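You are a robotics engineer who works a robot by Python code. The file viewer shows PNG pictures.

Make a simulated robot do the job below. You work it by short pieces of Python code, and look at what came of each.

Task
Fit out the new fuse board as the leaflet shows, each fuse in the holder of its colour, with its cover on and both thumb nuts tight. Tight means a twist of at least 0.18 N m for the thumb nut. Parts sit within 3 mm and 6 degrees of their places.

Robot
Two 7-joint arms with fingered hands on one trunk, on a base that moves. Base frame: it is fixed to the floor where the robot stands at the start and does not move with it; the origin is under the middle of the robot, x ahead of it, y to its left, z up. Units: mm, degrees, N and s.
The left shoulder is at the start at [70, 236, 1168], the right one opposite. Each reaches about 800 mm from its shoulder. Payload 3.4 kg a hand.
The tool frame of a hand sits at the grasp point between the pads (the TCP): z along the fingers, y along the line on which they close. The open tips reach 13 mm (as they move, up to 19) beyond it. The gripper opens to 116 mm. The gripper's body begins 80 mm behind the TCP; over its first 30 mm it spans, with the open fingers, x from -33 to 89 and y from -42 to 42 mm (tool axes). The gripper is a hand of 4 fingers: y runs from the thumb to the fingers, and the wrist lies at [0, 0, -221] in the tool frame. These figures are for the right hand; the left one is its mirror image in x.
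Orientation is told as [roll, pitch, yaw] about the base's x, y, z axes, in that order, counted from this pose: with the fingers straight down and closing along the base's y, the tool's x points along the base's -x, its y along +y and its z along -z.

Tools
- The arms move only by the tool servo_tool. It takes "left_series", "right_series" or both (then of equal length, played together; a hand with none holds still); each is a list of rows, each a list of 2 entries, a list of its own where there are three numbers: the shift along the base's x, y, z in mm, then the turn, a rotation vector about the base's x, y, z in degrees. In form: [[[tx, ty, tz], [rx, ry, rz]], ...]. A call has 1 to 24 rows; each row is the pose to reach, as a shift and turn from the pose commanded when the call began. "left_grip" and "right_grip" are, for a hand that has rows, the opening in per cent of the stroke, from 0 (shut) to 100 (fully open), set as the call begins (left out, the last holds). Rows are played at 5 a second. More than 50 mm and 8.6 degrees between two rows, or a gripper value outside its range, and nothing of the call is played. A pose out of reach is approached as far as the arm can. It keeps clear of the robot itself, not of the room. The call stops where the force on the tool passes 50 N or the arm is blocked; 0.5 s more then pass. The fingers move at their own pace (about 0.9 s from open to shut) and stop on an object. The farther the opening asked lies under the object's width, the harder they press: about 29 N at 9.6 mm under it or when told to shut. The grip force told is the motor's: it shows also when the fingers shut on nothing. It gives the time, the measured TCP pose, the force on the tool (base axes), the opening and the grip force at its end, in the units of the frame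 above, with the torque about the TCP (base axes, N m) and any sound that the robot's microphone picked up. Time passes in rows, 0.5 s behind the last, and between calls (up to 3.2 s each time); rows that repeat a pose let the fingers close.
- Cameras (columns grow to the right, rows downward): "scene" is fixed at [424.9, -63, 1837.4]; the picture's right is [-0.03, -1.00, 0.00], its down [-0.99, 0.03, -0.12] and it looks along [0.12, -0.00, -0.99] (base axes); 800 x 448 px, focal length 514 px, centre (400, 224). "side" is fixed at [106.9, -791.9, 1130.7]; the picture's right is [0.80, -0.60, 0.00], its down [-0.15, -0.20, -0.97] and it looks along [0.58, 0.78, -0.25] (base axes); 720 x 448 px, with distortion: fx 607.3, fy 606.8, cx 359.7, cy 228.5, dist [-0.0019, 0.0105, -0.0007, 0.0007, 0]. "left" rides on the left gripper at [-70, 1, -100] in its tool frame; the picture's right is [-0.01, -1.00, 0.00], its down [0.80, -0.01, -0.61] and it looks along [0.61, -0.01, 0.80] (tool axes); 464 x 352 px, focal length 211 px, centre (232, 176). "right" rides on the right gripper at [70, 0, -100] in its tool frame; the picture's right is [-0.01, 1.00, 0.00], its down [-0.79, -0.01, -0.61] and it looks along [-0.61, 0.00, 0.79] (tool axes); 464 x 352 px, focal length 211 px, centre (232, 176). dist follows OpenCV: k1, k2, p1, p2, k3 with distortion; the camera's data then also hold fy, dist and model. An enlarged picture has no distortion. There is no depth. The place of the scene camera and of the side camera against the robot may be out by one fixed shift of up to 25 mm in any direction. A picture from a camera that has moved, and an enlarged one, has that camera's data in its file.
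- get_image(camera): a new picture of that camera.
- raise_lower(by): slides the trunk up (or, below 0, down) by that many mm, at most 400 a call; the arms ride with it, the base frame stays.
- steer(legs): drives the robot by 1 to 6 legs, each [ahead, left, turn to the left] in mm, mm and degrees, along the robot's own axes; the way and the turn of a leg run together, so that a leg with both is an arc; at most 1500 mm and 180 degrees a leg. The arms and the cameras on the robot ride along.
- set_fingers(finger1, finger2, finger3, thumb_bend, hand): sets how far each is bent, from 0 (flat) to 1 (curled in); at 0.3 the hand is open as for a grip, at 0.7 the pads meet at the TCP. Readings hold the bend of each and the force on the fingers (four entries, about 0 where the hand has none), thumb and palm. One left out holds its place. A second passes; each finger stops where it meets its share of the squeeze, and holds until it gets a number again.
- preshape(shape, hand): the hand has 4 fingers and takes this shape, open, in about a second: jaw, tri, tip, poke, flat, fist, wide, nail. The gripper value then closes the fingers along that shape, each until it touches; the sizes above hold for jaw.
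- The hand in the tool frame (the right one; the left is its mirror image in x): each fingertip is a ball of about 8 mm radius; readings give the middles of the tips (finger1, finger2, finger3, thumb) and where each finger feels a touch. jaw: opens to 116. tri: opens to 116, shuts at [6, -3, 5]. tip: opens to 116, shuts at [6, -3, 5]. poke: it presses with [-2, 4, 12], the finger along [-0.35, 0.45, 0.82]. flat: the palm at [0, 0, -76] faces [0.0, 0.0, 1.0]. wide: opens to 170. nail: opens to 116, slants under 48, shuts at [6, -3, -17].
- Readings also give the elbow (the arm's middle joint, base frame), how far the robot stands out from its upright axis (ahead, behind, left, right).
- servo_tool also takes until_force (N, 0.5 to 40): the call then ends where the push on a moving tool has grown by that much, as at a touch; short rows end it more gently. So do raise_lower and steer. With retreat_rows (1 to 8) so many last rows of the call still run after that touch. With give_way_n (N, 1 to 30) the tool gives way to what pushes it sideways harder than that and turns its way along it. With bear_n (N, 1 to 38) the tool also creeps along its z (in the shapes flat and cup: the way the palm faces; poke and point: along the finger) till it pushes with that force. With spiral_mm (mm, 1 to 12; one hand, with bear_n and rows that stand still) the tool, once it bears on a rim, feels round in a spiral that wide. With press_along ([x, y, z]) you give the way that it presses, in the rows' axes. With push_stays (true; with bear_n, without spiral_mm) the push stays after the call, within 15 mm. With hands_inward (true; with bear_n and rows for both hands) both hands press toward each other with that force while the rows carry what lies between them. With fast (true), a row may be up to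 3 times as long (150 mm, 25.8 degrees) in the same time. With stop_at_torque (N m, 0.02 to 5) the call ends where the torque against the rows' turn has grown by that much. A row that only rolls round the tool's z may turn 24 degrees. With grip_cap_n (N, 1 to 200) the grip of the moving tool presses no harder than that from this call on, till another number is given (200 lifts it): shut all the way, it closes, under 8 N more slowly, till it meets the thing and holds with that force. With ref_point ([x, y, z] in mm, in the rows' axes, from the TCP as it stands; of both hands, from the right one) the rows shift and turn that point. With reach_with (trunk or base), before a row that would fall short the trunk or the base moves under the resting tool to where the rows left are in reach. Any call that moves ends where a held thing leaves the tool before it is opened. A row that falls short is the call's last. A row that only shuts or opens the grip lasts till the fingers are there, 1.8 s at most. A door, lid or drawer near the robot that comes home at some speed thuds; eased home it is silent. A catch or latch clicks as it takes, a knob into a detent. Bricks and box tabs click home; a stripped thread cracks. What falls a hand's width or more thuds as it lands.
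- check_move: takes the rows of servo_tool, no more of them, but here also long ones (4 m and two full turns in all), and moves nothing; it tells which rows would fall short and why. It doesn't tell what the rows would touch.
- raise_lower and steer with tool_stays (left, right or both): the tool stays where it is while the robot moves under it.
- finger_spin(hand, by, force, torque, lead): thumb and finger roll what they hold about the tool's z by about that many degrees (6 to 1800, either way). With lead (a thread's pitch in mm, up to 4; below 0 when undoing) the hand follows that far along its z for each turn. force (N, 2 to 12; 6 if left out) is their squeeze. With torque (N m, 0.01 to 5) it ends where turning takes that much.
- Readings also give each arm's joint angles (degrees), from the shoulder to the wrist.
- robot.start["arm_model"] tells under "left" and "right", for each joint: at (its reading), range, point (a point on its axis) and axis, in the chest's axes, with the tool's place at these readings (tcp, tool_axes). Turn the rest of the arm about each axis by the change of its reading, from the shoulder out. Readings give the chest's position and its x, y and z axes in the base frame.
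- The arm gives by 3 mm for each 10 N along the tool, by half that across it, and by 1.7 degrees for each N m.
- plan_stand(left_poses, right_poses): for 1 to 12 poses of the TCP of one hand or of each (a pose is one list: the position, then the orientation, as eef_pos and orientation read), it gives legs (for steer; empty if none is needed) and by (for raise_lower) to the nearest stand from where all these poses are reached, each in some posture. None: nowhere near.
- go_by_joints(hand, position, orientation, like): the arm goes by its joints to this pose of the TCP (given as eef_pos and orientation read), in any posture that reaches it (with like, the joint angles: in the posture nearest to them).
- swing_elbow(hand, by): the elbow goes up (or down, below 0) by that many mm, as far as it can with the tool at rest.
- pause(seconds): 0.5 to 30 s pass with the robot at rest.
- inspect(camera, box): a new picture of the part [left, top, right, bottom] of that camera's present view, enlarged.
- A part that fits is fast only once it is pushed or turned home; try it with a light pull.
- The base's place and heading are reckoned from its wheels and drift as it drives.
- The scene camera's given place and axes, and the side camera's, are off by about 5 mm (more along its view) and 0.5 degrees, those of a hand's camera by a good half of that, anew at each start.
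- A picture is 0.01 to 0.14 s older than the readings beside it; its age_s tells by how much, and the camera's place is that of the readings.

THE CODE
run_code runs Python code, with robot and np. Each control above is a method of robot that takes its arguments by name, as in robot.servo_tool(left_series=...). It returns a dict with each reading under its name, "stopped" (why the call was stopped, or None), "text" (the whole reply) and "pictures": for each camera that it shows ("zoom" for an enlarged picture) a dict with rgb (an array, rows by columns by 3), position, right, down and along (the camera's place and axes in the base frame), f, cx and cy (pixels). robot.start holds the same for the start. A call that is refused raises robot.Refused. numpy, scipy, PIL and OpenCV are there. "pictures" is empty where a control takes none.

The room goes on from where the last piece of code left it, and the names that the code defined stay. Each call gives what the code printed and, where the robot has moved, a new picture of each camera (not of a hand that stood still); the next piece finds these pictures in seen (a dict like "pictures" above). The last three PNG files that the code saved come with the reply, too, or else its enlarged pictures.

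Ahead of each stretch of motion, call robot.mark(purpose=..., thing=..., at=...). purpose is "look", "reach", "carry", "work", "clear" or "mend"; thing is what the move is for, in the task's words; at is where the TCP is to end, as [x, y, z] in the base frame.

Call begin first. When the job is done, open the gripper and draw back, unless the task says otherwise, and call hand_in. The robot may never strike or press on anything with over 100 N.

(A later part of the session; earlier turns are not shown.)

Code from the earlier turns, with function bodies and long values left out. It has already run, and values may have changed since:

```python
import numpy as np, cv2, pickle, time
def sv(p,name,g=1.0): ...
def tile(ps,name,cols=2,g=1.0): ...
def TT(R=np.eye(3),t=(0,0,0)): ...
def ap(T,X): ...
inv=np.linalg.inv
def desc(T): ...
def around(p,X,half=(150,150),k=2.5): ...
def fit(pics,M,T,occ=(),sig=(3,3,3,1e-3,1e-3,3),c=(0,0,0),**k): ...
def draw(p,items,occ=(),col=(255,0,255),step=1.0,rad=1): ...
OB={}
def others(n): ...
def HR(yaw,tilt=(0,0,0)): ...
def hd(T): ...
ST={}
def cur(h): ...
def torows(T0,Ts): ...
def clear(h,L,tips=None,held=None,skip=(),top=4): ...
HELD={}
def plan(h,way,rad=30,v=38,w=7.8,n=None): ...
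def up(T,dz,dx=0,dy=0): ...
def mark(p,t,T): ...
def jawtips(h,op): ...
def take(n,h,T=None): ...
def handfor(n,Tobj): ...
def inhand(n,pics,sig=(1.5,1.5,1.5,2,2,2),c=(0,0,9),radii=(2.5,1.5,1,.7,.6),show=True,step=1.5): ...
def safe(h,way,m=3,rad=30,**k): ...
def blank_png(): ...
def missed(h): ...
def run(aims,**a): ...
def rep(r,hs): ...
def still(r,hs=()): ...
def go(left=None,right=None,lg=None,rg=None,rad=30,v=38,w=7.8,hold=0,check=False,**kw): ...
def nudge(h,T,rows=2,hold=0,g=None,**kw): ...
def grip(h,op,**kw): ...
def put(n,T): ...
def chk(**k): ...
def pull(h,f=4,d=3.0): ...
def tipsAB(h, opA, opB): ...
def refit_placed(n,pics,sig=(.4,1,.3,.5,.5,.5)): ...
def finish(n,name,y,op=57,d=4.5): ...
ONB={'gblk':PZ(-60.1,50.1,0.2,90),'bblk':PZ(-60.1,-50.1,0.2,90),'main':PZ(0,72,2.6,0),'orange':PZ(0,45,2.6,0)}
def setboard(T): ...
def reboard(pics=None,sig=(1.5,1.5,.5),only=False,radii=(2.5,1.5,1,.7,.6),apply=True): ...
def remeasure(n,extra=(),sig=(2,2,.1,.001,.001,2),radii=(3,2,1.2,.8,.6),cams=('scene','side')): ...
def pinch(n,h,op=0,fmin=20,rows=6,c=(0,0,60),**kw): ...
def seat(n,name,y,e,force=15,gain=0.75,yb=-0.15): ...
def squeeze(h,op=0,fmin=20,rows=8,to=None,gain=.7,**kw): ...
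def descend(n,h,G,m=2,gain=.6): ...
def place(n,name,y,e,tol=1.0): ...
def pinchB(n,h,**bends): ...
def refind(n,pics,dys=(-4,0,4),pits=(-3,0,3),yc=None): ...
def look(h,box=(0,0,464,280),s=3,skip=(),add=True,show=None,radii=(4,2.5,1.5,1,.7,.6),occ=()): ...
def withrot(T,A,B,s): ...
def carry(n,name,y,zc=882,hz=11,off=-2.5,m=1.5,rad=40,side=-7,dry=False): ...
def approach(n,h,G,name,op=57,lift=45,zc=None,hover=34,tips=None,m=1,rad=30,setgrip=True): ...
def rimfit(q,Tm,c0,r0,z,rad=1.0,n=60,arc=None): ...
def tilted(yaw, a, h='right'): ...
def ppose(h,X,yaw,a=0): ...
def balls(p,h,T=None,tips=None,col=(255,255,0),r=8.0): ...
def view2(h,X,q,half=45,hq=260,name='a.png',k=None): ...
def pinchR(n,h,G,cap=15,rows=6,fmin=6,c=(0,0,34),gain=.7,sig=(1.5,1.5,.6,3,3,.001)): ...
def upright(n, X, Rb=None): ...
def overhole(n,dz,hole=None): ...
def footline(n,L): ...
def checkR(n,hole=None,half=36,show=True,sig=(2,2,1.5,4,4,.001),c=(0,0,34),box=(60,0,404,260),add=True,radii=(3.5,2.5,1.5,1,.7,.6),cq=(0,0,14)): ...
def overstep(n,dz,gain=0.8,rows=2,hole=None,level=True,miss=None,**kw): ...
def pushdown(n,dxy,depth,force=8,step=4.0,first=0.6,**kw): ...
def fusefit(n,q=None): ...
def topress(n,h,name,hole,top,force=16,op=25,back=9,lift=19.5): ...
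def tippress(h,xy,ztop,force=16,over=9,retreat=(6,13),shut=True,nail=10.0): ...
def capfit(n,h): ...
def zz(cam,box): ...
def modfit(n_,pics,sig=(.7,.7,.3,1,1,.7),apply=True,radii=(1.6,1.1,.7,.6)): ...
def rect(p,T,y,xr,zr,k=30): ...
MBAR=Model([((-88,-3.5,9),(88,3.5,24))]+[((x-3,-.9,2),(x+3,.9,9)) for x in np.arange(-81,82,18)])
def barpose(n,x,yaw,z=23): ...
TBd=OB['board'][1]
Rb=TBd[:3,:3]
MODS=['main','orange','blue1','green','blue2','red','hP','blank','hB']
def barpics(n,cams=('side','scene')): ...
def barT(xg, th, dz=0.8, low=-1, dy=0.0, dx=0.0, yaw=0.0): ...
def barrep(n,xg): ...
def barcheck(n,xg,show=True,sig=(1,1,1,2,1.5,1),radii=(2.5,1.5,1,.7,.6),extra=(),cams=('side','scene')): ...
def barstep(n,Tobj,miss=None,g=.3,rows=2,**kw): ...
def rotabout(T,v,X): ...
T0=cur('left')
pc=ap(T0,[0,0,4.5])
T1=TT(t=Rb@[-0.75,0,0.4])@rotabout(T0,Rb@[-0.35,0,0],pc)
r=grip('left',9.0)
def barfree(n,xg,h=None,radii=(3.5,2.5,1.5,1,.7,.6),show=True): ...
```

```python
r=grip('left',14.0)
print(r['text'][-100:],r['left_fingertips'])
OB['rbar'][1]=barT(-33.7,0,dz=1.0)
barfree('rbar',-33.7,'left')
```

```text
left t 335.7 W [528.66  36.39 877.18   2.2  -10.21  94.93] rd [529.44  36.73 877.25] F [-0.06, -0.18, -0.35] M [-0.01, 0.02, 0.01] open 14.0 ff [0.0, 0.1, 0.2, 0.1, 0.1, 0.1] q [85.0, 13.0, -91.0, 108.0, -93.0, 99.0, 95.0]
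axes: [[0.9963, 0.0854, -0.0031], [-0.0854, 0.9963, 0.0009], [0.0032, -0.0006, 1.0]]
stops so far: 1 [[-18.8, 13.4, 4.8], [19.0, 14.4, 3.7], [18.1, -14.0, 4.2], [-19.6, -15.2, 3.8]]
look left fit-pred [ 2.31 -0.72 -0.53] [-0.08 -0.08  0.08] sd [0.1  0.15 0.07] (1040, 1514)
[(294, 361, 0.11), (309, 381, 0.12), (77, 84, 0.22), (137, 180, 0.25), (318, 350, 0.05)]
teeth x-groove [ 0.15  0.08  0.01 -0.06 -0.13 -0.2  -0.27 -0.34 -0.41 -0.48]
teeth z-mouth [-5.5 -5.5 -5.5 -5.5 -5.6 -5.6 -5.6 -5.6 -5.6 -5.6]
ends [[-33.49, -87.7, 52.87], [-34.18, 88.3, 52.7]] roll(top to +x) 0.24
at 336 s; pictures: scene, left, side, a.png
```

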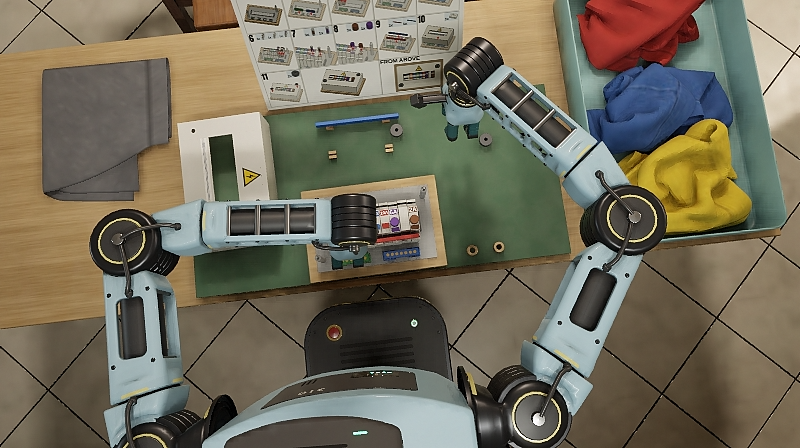

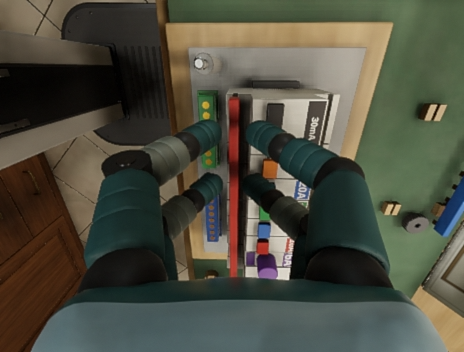

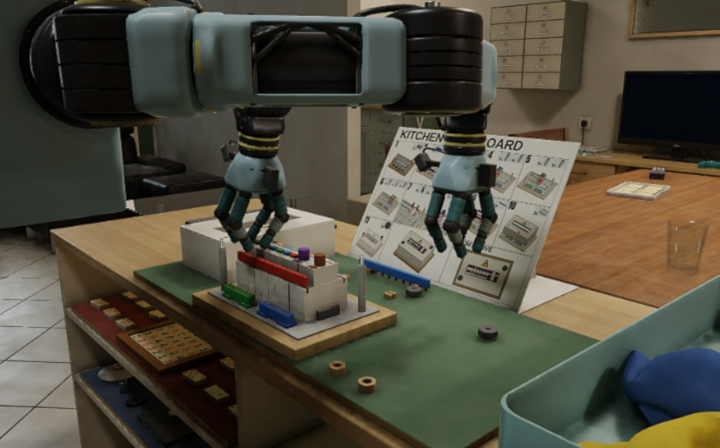

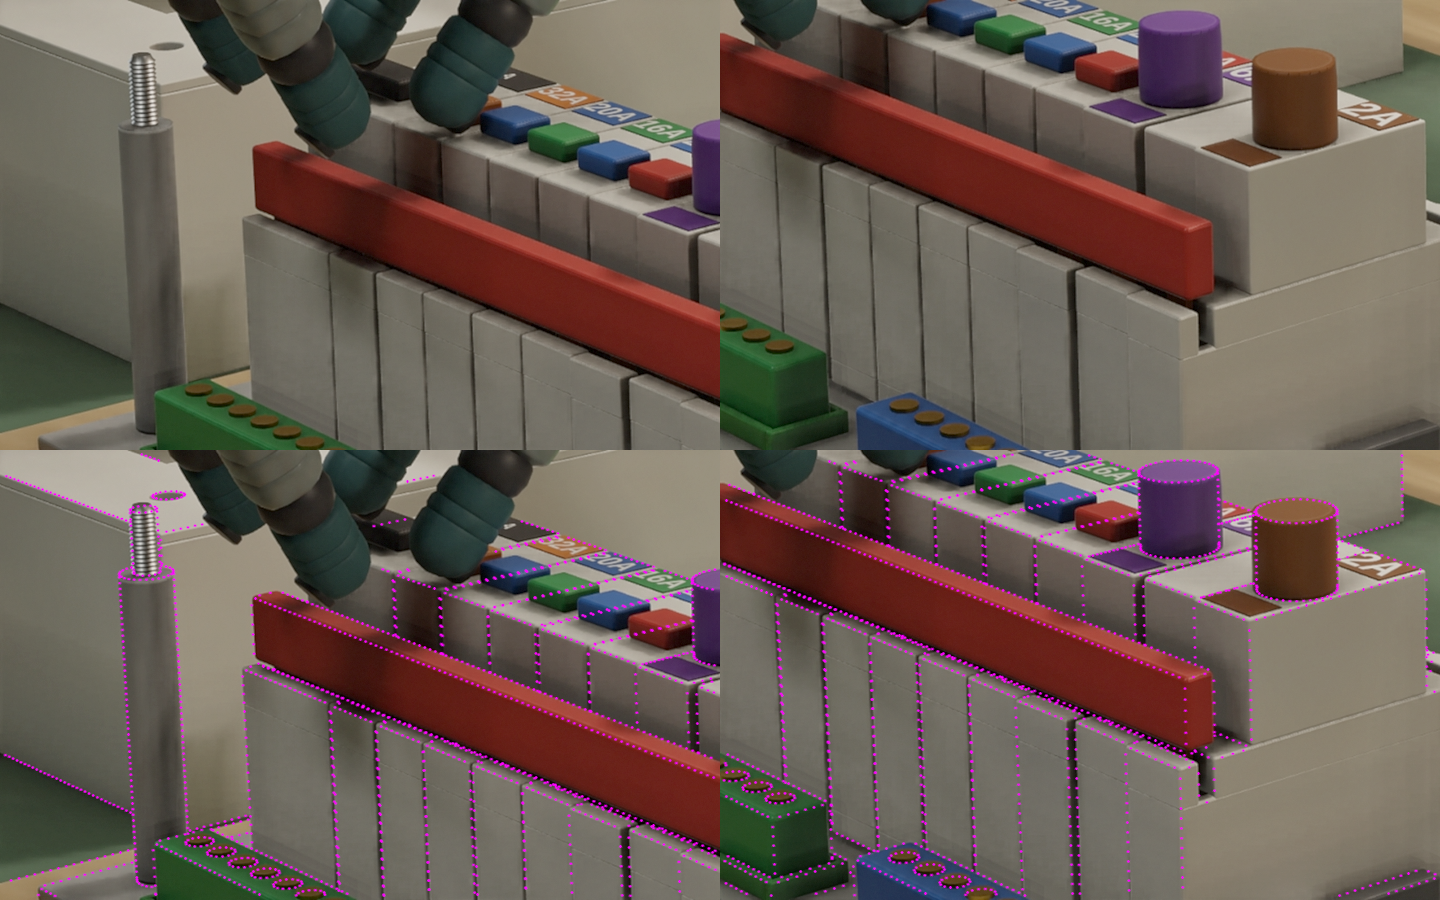

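```python
def presspose(h,xb,pair,ztip,y=0.0):
    # closing line along the row; pair=+1: the far pair on the bar, -1: the near pair
    R=Rb@HR(0); X=ap(TBd,[xb,y,ztip+10.0]); return TT(R,X-R@[-19*pair,0,4.5])
PL=presspose('left',-34.1,+1,67.9)
print(ap(inv(TBd)@PL,jawtips('left',40)))
T0=cur('left'); TR0=cur('right')
wl=[up(T0,30,dx=-4),withrot(up(PL,52,dx=-4,dy=12),T0,PL,.9),up(PL,30),up(PL,7)]
GR=barpose('bbar',-50,180); print(hd(GR))
wr=[up(GR,70,dx=-10,dy=-30),up(GR,20)]
safe('left',wl,tips=jawtips('left',14),m=1.5,skip=['mat'],rad=18); safe('left',wl,tips=jawtips('left',40),m=-9,skip=['mat'],rad=18)
safe('right',wr,tips=jawtips('right',20),skip=['mat'],rad=18); print(clear('right',[GR],tips=jawtips('right',18),skip=['mat']))
chk(left=wl,right=wr+[GR],rad=18)
```

```text
[[-34.1  28.   77.9]
 [-72.1  28.   77.9]
 [-72.1 -28.   77.9]
 [-34.1 -28.   77.9]]
[802.84 -35.02 785.78   0.     0.   -84.9 ]
clear [(-1.1, 'toggles', 'f3', 0.0), (2.1, 'blue1', 'f3', 0.0), (2.1, 'orange', 'f3', 0.0), (5.8, 'green', 'f1', 1.0)]
Traceback (most recent call last):
  File "code158", line 11, in <module>
    safe('left',wl,tips=jawtips('left',14),m=1.5,skip=['mat'],rad=18); safe('left',wl,tips=jawtips('left',40),m=-9,skip=['mat'],rad=18)
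    ~~~~^^^^^^^^^^^^^^^^^^^^^^^^^^^^^^^^^^^^^^^^^^^^^^^^^^^^^^^^^^^^^
  File "code34", line 10, in safe
    c=clear(h,plan(h,way,rad)[1],**k); print('clear',[(a,b,c_,float(d)) for a,b,c_,d in c]); assert c[0][0]>m, 'too near'
                                                                                                    ^^^^^^^^^
AssertionError: too near
at 336 s; pictures: none, as the robot has not moved
```

```python
L=plan('left',wl,18)[1]; print(clear('left',L[len(L)//10:],skip=['mat']))
safe('right',wr,tips=jawtips('right',20),skip=['mat'],rad=18); print(clear('right',[GR],tips=jawtips('right',18),skip=['mat']))
chk(left=wl,right=wr+[GR],rad=18)
mark('reach','red bus bar (left hand, to press it) and blue bus bar (right hand)',PL)
r=go(left=wl,right=wr,rad=18,rg=18)
ST['aim']=wl[-1]; qL=look('left',s=3); missed('left'); print(ap(inv(TBd)@cur('left'),ST['left_tips']))
ST['aim']=wr[-1]; qR=look('right',s=3); missed('right')
view2('left',ap(TBd,[-34,0,72]),qL,half=45,name='a.png')
its=[tuple(v) for v in OB.values()]
sv(draw(balls(qR,'right'),its,step=2),'b.png',.8)
```

```text
[(5.8, 'blue2', 'f4', np.float64(1.0)), (5.8, 'green', 'f1', np.float64(1.0)), (5.9, 'toggles', 'f3', np.float64(0.0)), (6.0, 'red', 'f4', np.float64(1.0))]
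clear [(15.9, 'bbar', 'f1', 1.0), (22.3, 'nutL', 'f3', 1.0), (34.6, 'leaflet', 'f2', 1.0), (90.6, 'board', 'f4', 0.15)]
[(2.8, 'nutL', 'f3', np.float64(0.0)), (5.5, 'bbar', 'f3', np.float64(0.0)), (25.1, 'leaflet', 'f2', np.float64(0.0)), (92.2, 'board', 'f3', np.float64(0.0))]
every row is in reach
left t 339.7 W [514.64 -18.82 870.74  -0.    -0.     5.67] rd [515.04 -21.58 871.75] F [0.5, -0.5, 0.5] M [-0.01, 0.03, 0.03] open 13.9 ff [0.0, 0.0, 0.1, 0.0, 0.0, 0.1] q [85.0, 9.0, -93.0, 109.0, -96.0, 88.0, 11.0]
right t 339.7 W [802.84 -35.02 805.78   0.     0.   -84.9 ] rd [802.56 -32.16 804.11] F [0.2, 0.2, -0.4] M [0.03, -0.02, -0.02] open 16.6 ff [0.0, 0.0, 0.1, 0.1, 0.0, 0.0] q [82.0, 6.0, -97.0, 40.0, -89.0, 79.0, -146.0]
look left fit-pred [-1.3  -1.93  0.16] [-0.02  0.23  0.12] sd [0.12 0.14 0.08] (773, 907)
  miss [ 0.06 -1.13  0.24] [0.01 0.07 0.21]
[[-34.71  13.94  84.72]
 [-72.01  14.2   85.66]
 [-72.1  -16.2   84.75]
 [-33.5  -16.26  85.81]]
look right fit-pred [-0.21  0.23 -0.04] [-0.21  0.02  0.11] sd [0.39 0.42 0.46] (271, 322)
  miss [ 0.8   3.2  -1.62] [-0.11  0.3  -0.15]
at 340 s; pictures: scene, right, left, side, a.png, b.png
```

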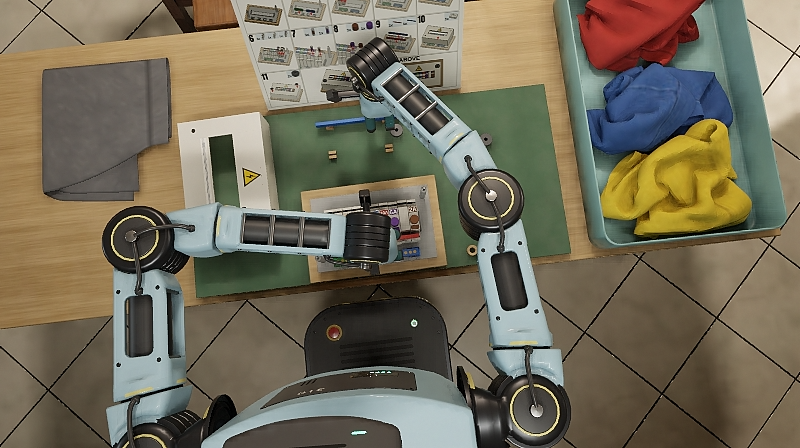

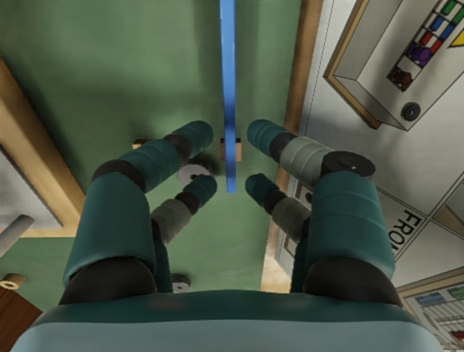

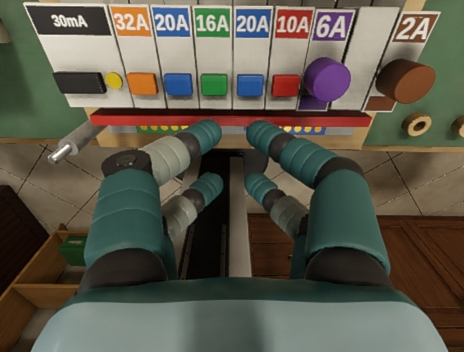

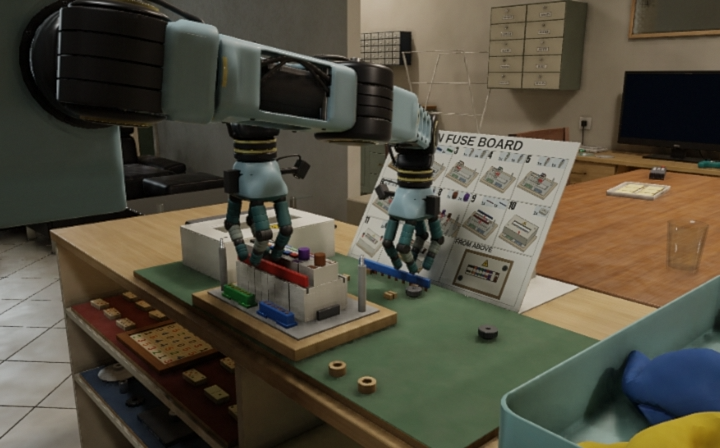

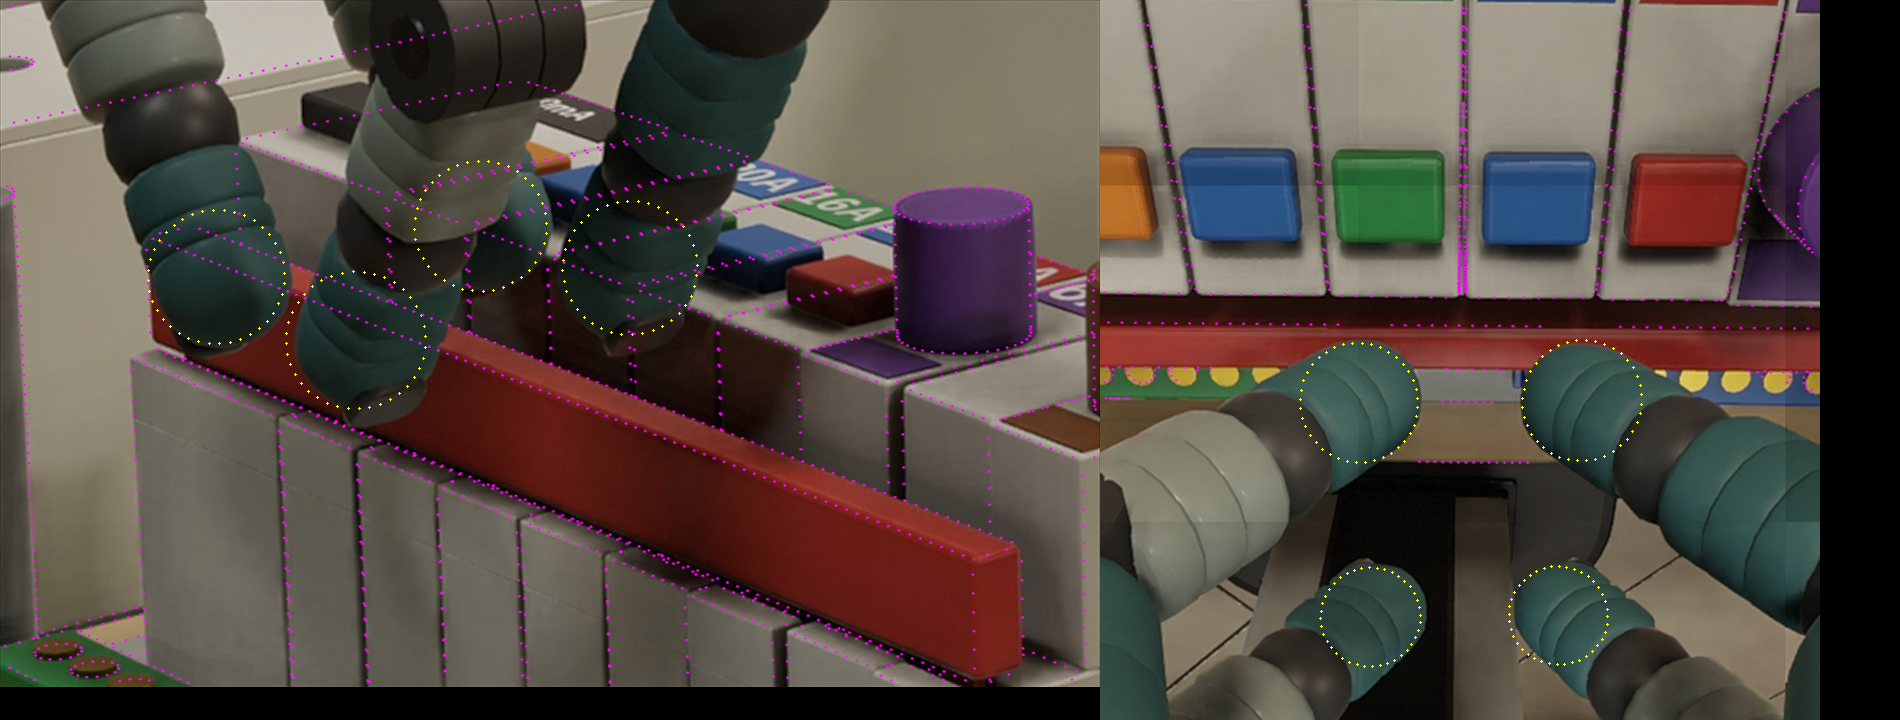

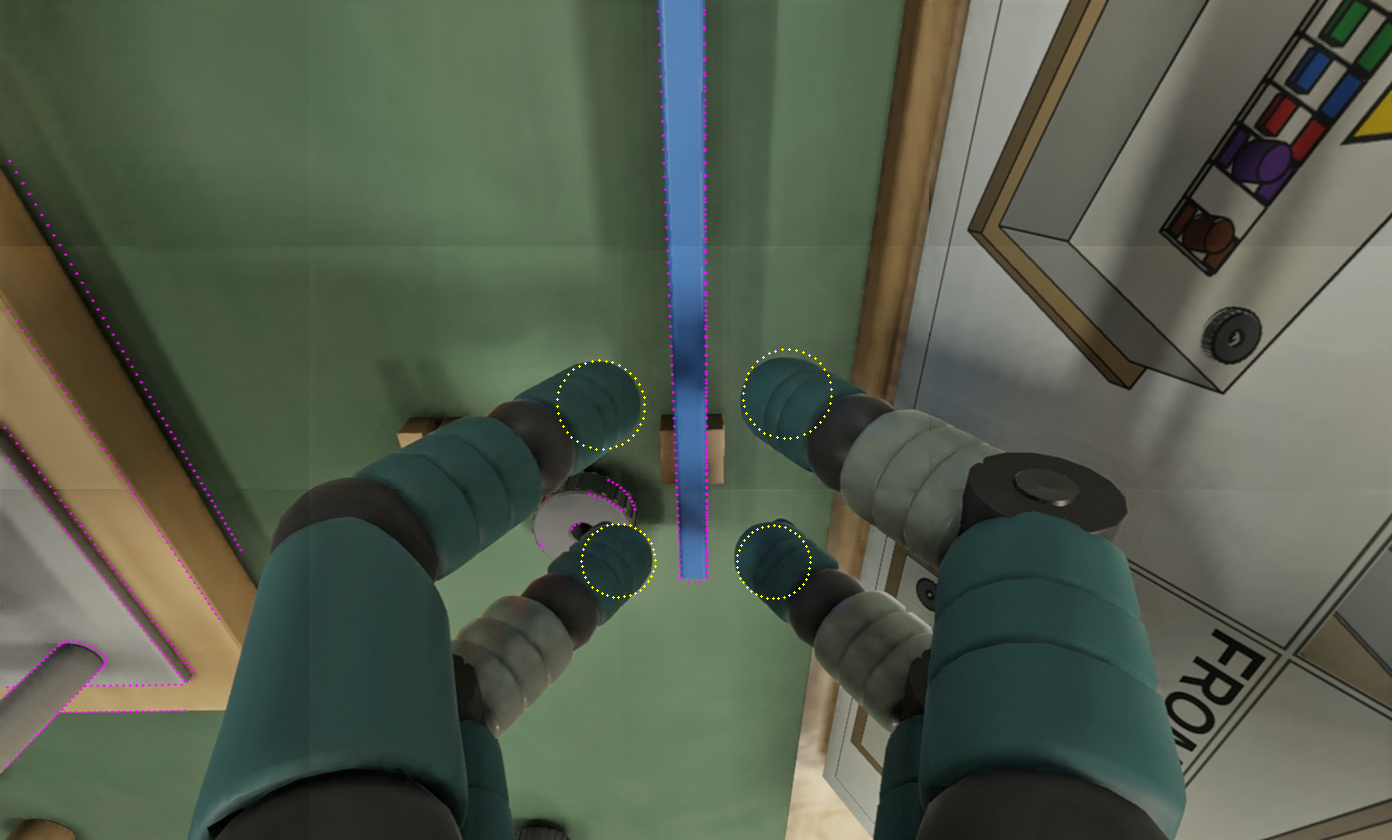

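```python
def barpress(h,dx,dy,gap,force=30,over=17,comp=0.0):
    T0=cur(h); T1=TT(t=Rb@[dx,dy,0])@T0
    zs=list(np.linspace(0,gap,int(np.ceil(gap/4))+1)[1:])+list(gap+np.arange(2.5,over+.1,2.5))
    Ts=[TT(t=Rb@[comp*max(0,z-gap),0,-z])@T1 for z in zs]
    r=run({h:Ts[-1]},**{h+'_series':torows(T0,Ts)},until_force=force); print(r['text'][-160:]); return r
mark('work','red bus bar',up(cur('left'),-8.5))
r=barpress('left',0.2,0.7,7.3,force=30,over=20,comp=-0.04)
barfree('rbar',-33.7,'left',radii=(2.2,1.5,1,.7,.6)); print(ap(inv(TBd)@cur('left'),ST['left_tips']))
```

```text
left t 342.1 W [514.19 -17.56 863.75  -0.04  -1.13   5.78] rd [515.65 -19.38 861.85] F [-0.4, 0.9, 4.8] M [0.02, -0.08, 0.01] open 12.0 ff [3.2, 0.1, 0.0, 0.0, 1.8, 0.0] q [85.0, 9.0, -94.0, 110.0, -98.0, 87.0, 12.0]
   >> heard: snap | stopped in row 10 (left hand): the force on the tool changed by as much as was asked; the commanded pose now lies on the row's line, as far along as the tool got
topped in row 10 (left hand): the force on the tool changed by as much as was asked; the commanded pose now lies on the row's line, as far along as the tool got
look left fit-pred [ 0.04 -1.79 -1.45] [-0.07  0.13  0.07] sd [0.11 0.14 0.08] (696, 928)
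[(154, 196, 0.24), (184, 242, 0.24), (5, 54, 0.2), (73, 83, 0.14), (123, 171, 0.05)]
teeth x-groove [ 0.23  0.17  0.11  0.04 -0.02 -0.08 -0.15 -0.21 -0.27 -0.33]
teeth z-mouth [-6.5 -6.4 -6.3 -6.2 -6.1 -6.1 -6.  -5.9 -5.8 -5.7]
ends [[-33.44, -87.93, 51.86], [-34.06, 88.06, 52.64]] roll(top to +x) 0.01
[[-35.02  14.57  76.36]
 [-72.33  14.85  76.61]
 [-72.42 -15.55  75.75]
 [-34.83 -15.23  76.21]]
at 342 s; pictures: scene, left, side, a.png
```

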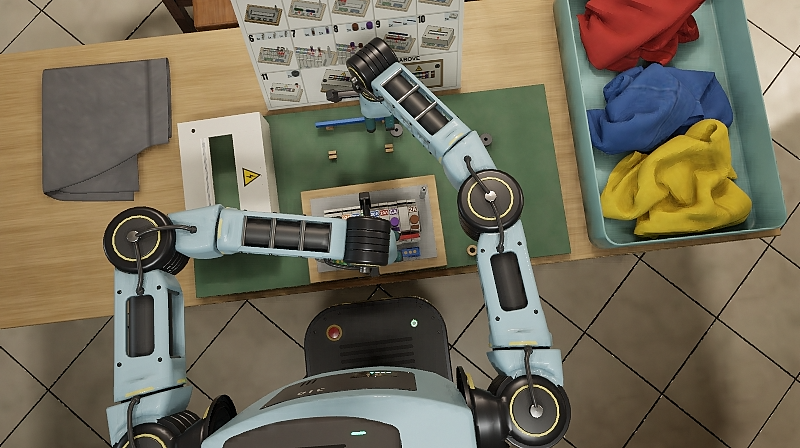

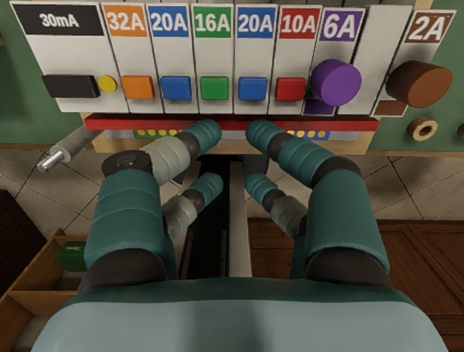

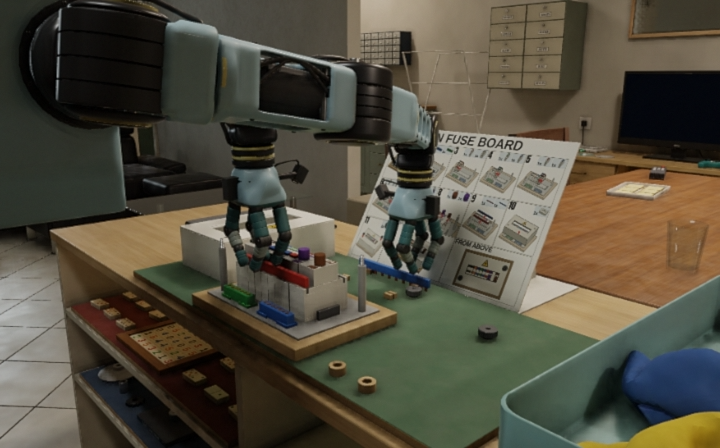

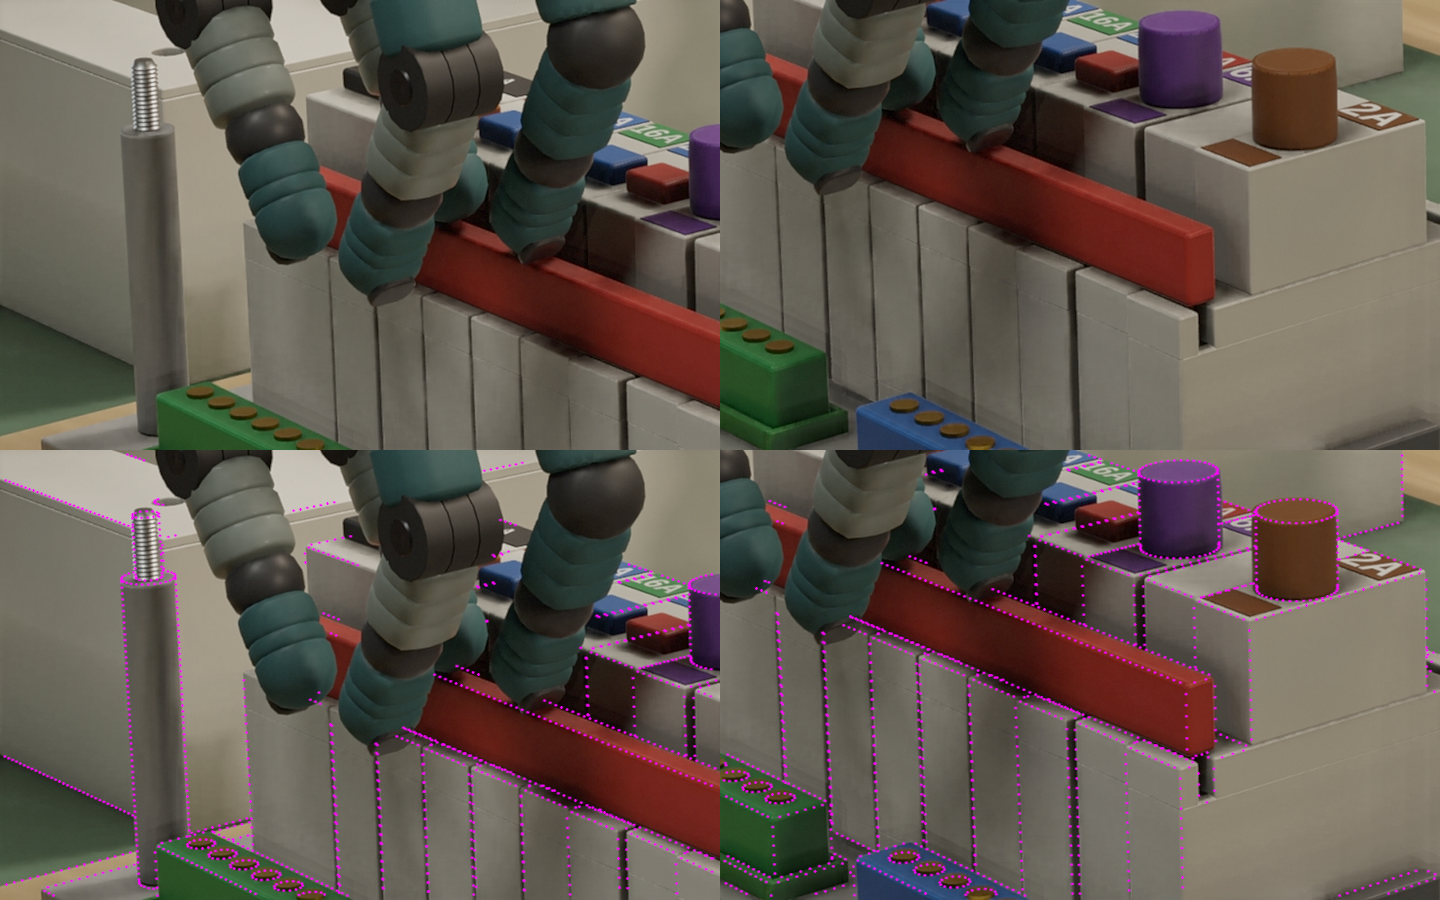

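```python
OB['rbar'][1]=barT(-33.7,0,dz=0.2,dy=0.1); ONB['rbar']=inv(TBd)@OB['rbar'][1]
T0=cur('left'); WL=TT(Rb@HR(0),ap(TBd,[5,175,135]))
wl=[up(T0,45,dx=-2),up(T0,55,dx=5,dy=60),WL]
eR=cur('right')[:3,3]-wr[-1][:3,3]; GR2=TT(t=eR*.35)@GR
wr2=[up(GR2,11),GR2]
safe('right',wr2,m=1,skip=['mat']); L=plan('left',wl,25)[1]; print(clear('left',L[len(L)//12:],skip=['mat']))
chk(left=wl,right=wr2,rad=25)
mark('reach','blue bus bar',GR)
r=go(left=wl,right=wr2,rad=25)
ST['aim']=GR; qR=look('right',s=3); missed('right'); print(ap(inv(OB['bbar'][1])@cur('right'),ST['right_tips']))
view2('right',ap(OB['bbar'][1],[-55,0,20]),qR,half=45,name='a.png')
```

```text
clear [(2.8, 'nutL', 'f3', 1.0), (5.2, 'bbar', 'f3', 0.88), (24.8, 'leaflet', 'f2', 1.0), (92.3, 'board', 'f3', 1.0)]
[(5.9, 'blue2', 'f4', np.float64(0.0)), (6.0, 'green', 'f1', np.float64(0.0)), (6.1, 'red', 'f4', np.float64(0.0)), (6.5, 'blue1', 'f1', np.float64(0.0))]
every row is in reach
!! reading differs from aim [ 1.05  1.57 -3.71]
left t 344.4 W [555.63 163.44 913.65   0.11   0.53   5.44] rd [556.22 162.63 912.63] F [0.8, 0.0, -0.4] M [-0.01, 0.01, 0.0] open 13.3 ff [0.1, 0.0, 0.0, 0.0, 0.0, 0.0] q [88.0, 46.0, -86.0, 123.0, -90.0, 93.0, -12.0]
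right t 344.4 W [803.12 -33.9  785.21   0.     0.   -84.9 ] rd [803.46 -34.26 784.51] F [-0.2, 0.6, 0.7] M [0.04, 0.0, 0.03] open 16.6 ff [0.0, 0.0, 0.0, 0.1, 0.1, 0.0] q [80.0, 5.0, -98.0, 38.0, -90.0, 76.0, -146.0]
look right fit-pred [-0.92 -0.31  0.2 ] [-0.1  -0.03  0.02] sd [0.4  0.56 0.58] (191, 221)
  miss [ 0.71  1.09 -0.52] [ 0.08 -0.15 -0.15]
[[-29.22 -17.76  21.34]
 [-68.62 -17.56  22.21]
 [-67.43  16.34  22.5 ]
 [-30.63  16.34  21.93]]
at 344 s; pictures: scene, right, left, side, a.png
```

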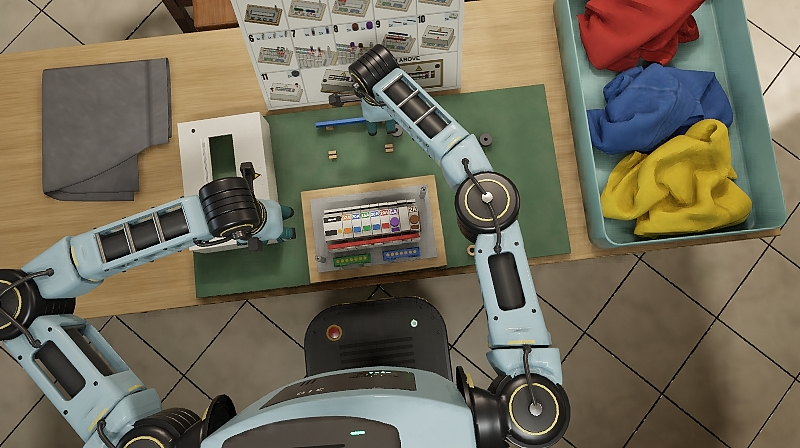

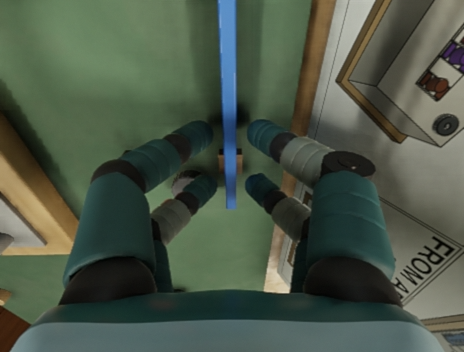

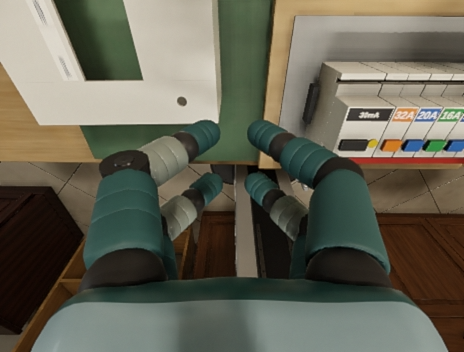

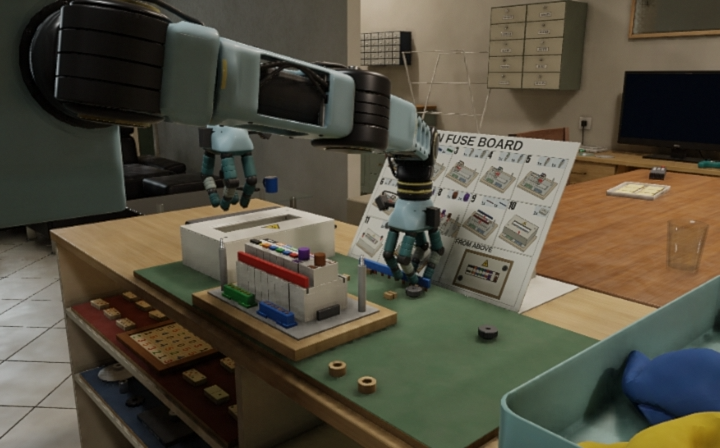

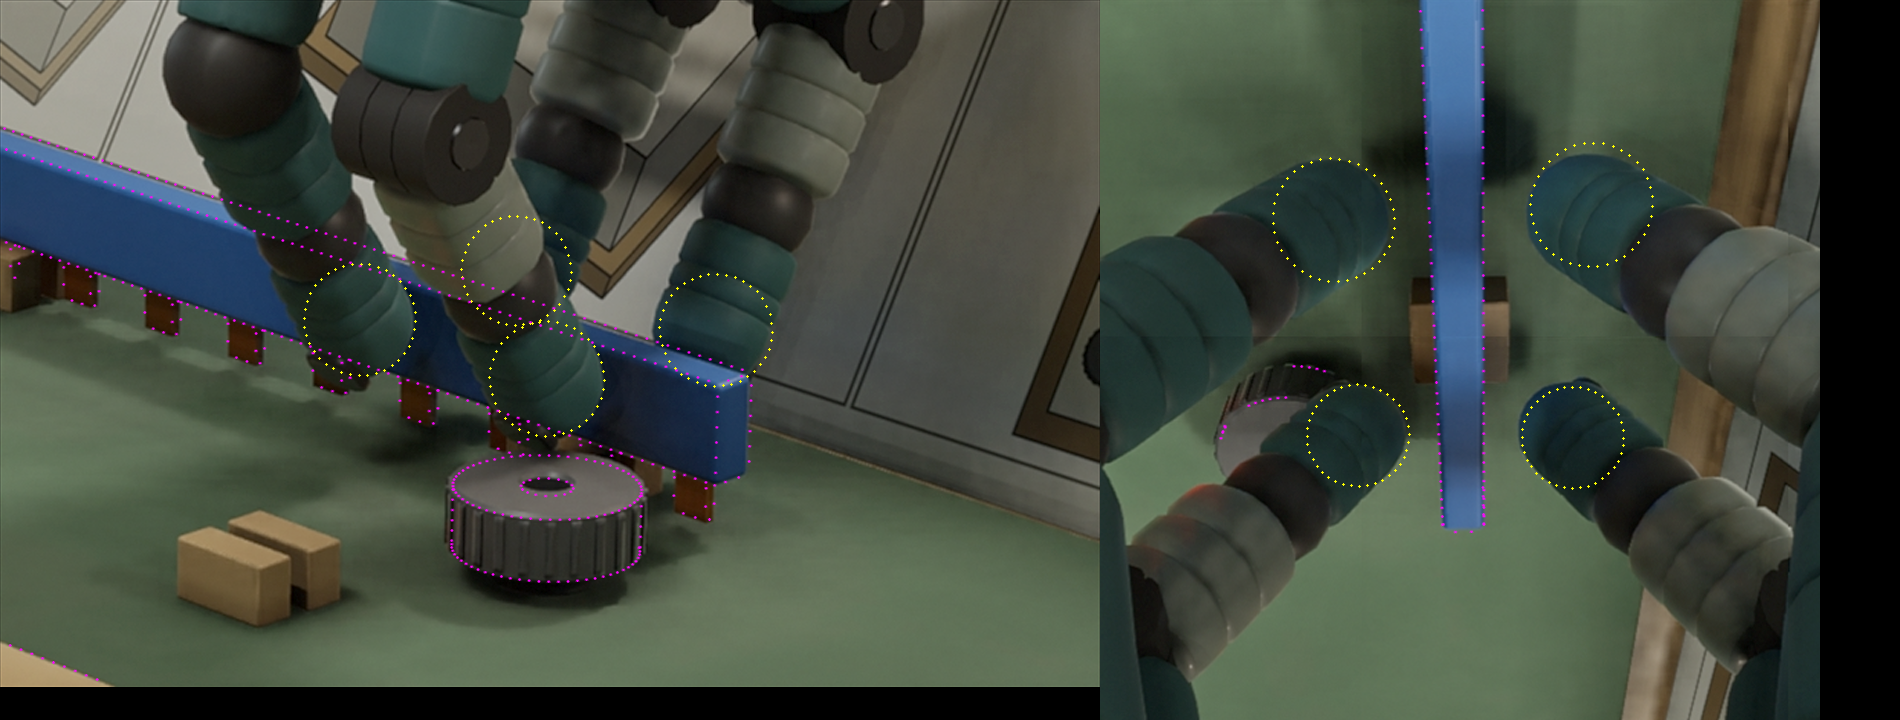

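```python
T0=cur('right')
r=squeeze('right',0,3,6,to=up(T0,0.9,dx=-0.5),gain=1.0,grip_cap_n=16)
q=look('right',skip=['bbar'],add=False); take('bbar','right')
ps_=barpics('bbar')
T=inhand('bbar',[q]+ps_,sig=(1,1.5,1.5,3,1.5,1),c=(-50,0,22),radii=(2.5,1.5,1,.7,.6)); print(desc(T),ap(inv(HELD['bbar']),ST['right_tips']))
pics=reboard(apply=True); TBd=OB['board'][1]; Rb=TBd[:3,:3]
qL=look('left',s=3,add=False)
for n_ in MODS: modfit(n_,pics,sig=(.4,.4,.2,.6,.4,.4),radii=(1.2,.9,.7,.6))
barfree('rbar',-33.7,None,radii=(1.2,1,.7,.6)); ONB['rbar']=inv(TBd)@OB['rbar'][1]
```

```text
right t 345.8 W [803.05 -33.93 786.15   0.16   0.06 -85.05] rd [802.16 -32.06 785.11] F [-0.73, 0.22, 0.01] M [-0.05, -0.01, 0.04] open 0.3 ff [16.0, 15.9, 14.6, 0.1, 17.4, 0.2] q [80.0, 5.0, -98.0, 39.0, -90.0, 77.0, -146.0]
[[18.8, 8.9, 4.9], [-19.2, 9.1, 5.3], [-19.3, -8.1, 3.6], [18.1, -8.1, 5.4]] [[19.8, 4.2, 4.2], [-19.1, 4.4, 4.8], [-18.6, -3.1, 4.7], [18.0, -3.3, 5.4]]
look right fit-pred [ 1.78  0.76 -0.78] [ 0.07  0.02 -0.04] sd [1.02 0.86 1.29] (103, 148)
inhand bbar moved [0.77 0.12 0.64] [-0.4   2.1  -0.19] sd [0.07 0.11 0.08 0.06 0.26 0.05] [(96, 143, 0.25), (243, 293, 0.13), (267, 330, 0.14), (168, 216, 0.19), (94, 137, 0.17)] 
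  on board [232.83   5.38 -22.59   1.82   0.2   89.25]
[798.64  14.78 758.76   1.82   0.2   94.92] [[-29.92  -9.14  22.71]
 [-67.92  -9.35  22.19]
 [-68.02   7.89  23.35]
 [-30.62   7.84  21.67]]
board shift [-0.05 -0.    0.02] [0.01 0.02 0.01] 6106 8688
look left fit-pred [-0.34  0.44 -0.97] [-0.2   0.38  0.05] sd [0.17 0.15 0.1 ] (1093, 1263)
main    [ 0.27 71.84  2.91 -0.38 -0.22  0.1 ] nose@72 x [-22.5  22.5] y [54.55 90.05] groove 0.08 [(315, 467), (108, 194), (213, 254), (0, 0)]
orange  [ 0.25 44.55  2.73 -0.48 -0.17  0.06] nose@72 x [-22.46  22.54] y [36.38 53.88] groove 0.11 [(186, 337), (185, 337), (171, 213), (52, 52)]
blue1   [ 0.19 27.12  2.77 -0.03 -0.12  0.67] nose@72 x [-22.45  22.54] y [18.41 35.91] groove 0.09 [(195, 370), (194, 370), (200, 230), (114, 115)]
green   [ 0.19  8.92  2.68 -0.15 -0.15 -0.25] nose@72 x [-22.48  22.52] y [ 0.35 17.85] groove 0.07 [(193, 347), (186, 347), (167, 206), (103, 105)]
blue2   [ 0.13 -9.03  2.67 -0.04 -0.06  0.8 ] nose@72 x [-22.43  22.56] y [-17.73  -0.24] groove 0.08 [(184, 408), (186, 408), (144, 178), (107, 107)]
red     [  0.19 -27.14   2.83   0.1   -0.17   0.29] nose@72 x [-22.51  22.49] y [-36.01 -18.51] groove 0.05 [(191, 360), (188, 360), (108, 130), (84, 86)]
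hP      [ -0.45 -45.25   2.75  -0.57  -0.2   -0.11] nose@72 x [-23.18  21.82] y [-53.31 -35.81] groove -0.61 [(160, 375), (159, 375), (131, 151), (126, 150)]
blank   [  0.84 -63.01   2.81   0.67  -0.45   0.16] nose@72 x [-22.19  22.81] y [-72.56 -55.06] groove 0.47 [(172, 316), (221, 448), (118, 118), (119, 119)]
hB      [  0.13 -80.72   3.07   0.9   -0.84  -0.04] nose@72 x [-23.38  21.61] y [-90.55 -73.06] groove -0.58 [(2, 15), (194, 368), (195, 221), (346, 401)]
[(290, 345, 0.19), (294, 369, 0.19), (247, 278, 0.15), (249, 281, 0.12)]
teeth x-groove [0.26 0.25 0.24 0.24 0.23 0.22 0.21 0.21 0.2  0.19]
teeth z-mouth [-6.1 -6.2 -6.3 -6.4 -6.5 -6.6 -6.7 -6.8 -6.9 -7. ]
ends [[-33.46, -88.02, 52.31], [-33.53, 87.97, 51.31]] roll(top to +x) -0.16
at 346 s; pictures: scene, right, side, a.png
```

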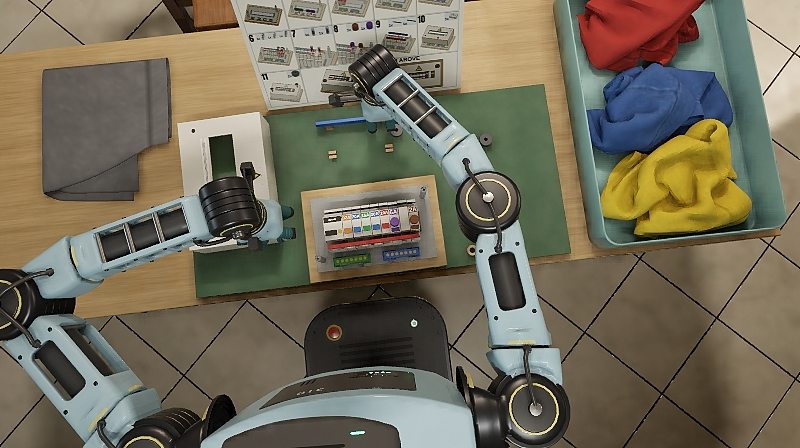

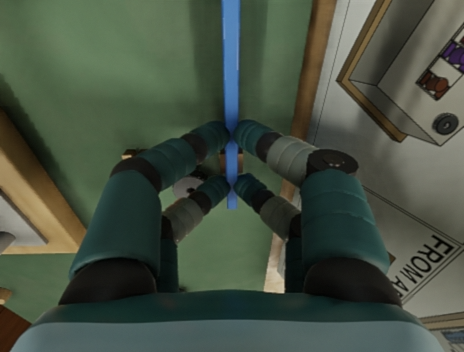

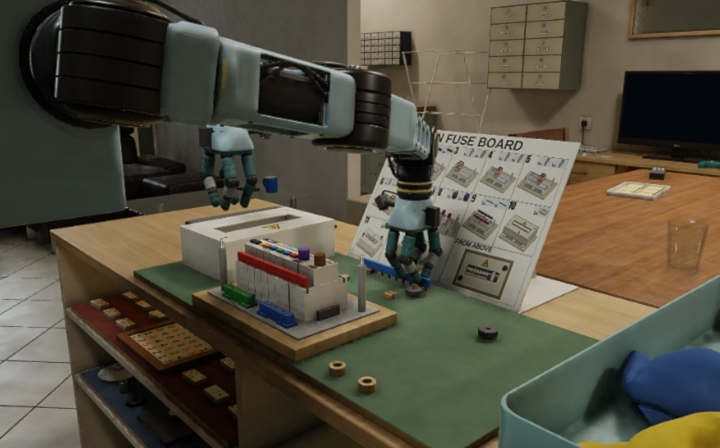

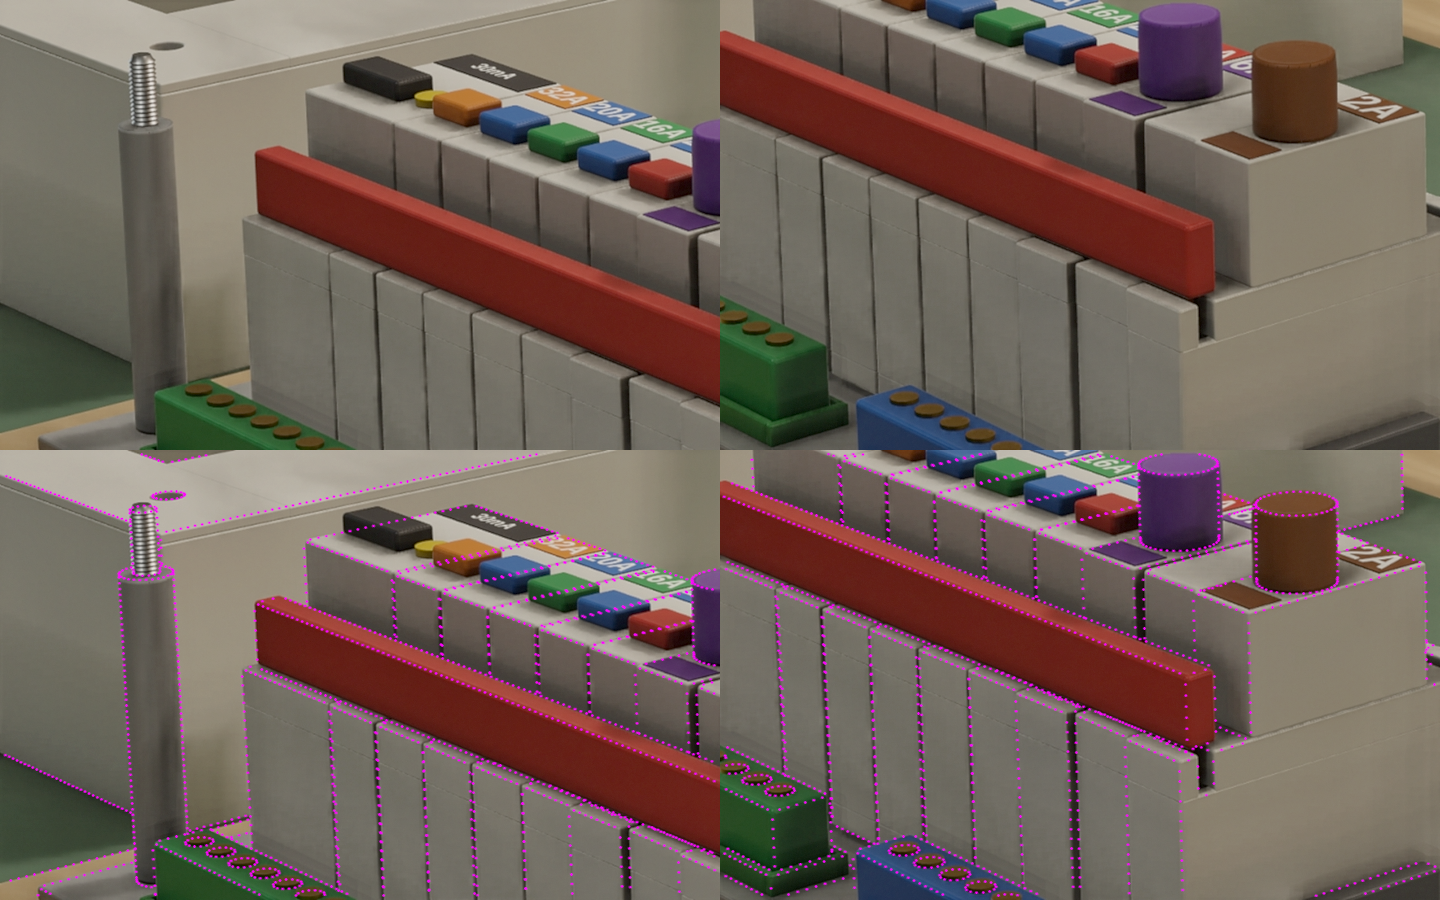

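```python
T0=cur('right'); TH=11.6
T1=handfor('bbar',barT(33.7,TH,dz=11.5,dx=0.5,low=1))
wr=[up(T0,35),withrot(up(T1,22,dx=95,dy=10),T0,T1,.75),up(T1,22,dx=2),T1]
L=plan('right',wr,18)[1]; print(clear('right',L[len(L)//12:],held='bbar',skip=['mat','bbar']))
print(clear('right',[handfor('bbar',barT(33.7,TH,low=1,dz=.4))],tips=jawtips('right',14),skip=['mat','bbar']))
chk(right=wr,rad=18)
mark('carry','blue bus bar',handfor('bbar',barT(33.7,TH,low=1)))
r=go(right=wr,rad=18,v=25)
def barcheck2(n,xg,sig=(1,1,1,2,1.5,1),radii=(2.5,1.5,1,.7,.6),show=True):
    OB[n][1]=cur('right')@HELD[n]
    qL=look('left',box=(232,0,464,176),s=5,add=False,occ=[tuple(OB[n])])
    Tb=barcheck(n,xg,show=False,sig=sig,radii=radii,extra=[qL])
    if show:
        its=[tuple(v) for v in OB.values()]
        a=draw(around(ST['q'],ap(cur('right'),[10,0,10]),(250,480),.9),its,step=2)
        b=draw(around(qL,ap(TBd,[33.7,60,60]),(350,250),1.3),its,step=2); c=draw(ST['ps'][1],its,step=2); d=draw(ST['ps'][3],its,step=2)
        tile([b,a],'a.png',g=.8); tile([c,d],'b.png',g=.8)
    return Tb
Tb=barcheck2('bbar',33.7)
```

```text
[(5.4, 'main', 'held', np.float64(1.0)), (8.1, 'blue1', 'held', np.float64(1.0)), (8.2, 'green', 'held', np.float64(1.0)), (8.2, 'orange', 'held', np.float64(1.0))]
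[(2.9, 'red', 'f4', np.float64(0.0)), (5.2, 'blue2', 'f4', np.float64(0.0)), (7.7, 'hP', 'f4', np.float64(0.0)), (10.1, 'capP', 'f3', np.float64(0.0))]
every row is in reach
right t 349.7 W [605.75 -52.23 889.58   1.8  -11.41 -84.3 ] rd [602.44 -54.16 889.38] F [-0.1, -0.2, -0.7] M [0.03, -0.01, -0.01] open 0.3 ff [16.1, 15.4, 14.9, 0.0, 16.7, 0.1] q [95.0, 29.0, -99.0, 111.0, -92.0, 93.0, -100.0]
look left fit-pred [ 0.04  0.25 -0.61] [-0.04  0.39 -0.08] sd [0.24 0.18 0.17] (860, 956)
look right fit-pred [-0.17 -1.66  0.81] [-0.03  0.12  0.15] sd [0.13 0.26 0.11] (531, 592)
  miss [-2.11 -1.88 -0.82] [0.03 0.25 0.23]
pinch at [-49.24  -0.03  22.45]
teeth x-groove [-1.96 -1.83 -1.7  -1.57 -1.44 -1.31 -1.18 -1.06 -0.93 -0.8 ]
teeth z-mouth [37.9 34.3 30.8 27.2 23.6 20.1 16.5 13.   9.4  5.8]
ends [[31.73, -85.47, 97.5], [33.0, 87.04, 62.65]] roll(top to +x) 0.36
balls [[40.9, -26.4, 99.1], [41.3, -63.7, 106.2], [24.1, -63.6, 107.5], [24.0, -27.3, 98.3]]
at 350 s; pictures: scene, right, side, z.png, a.png, b.png
```

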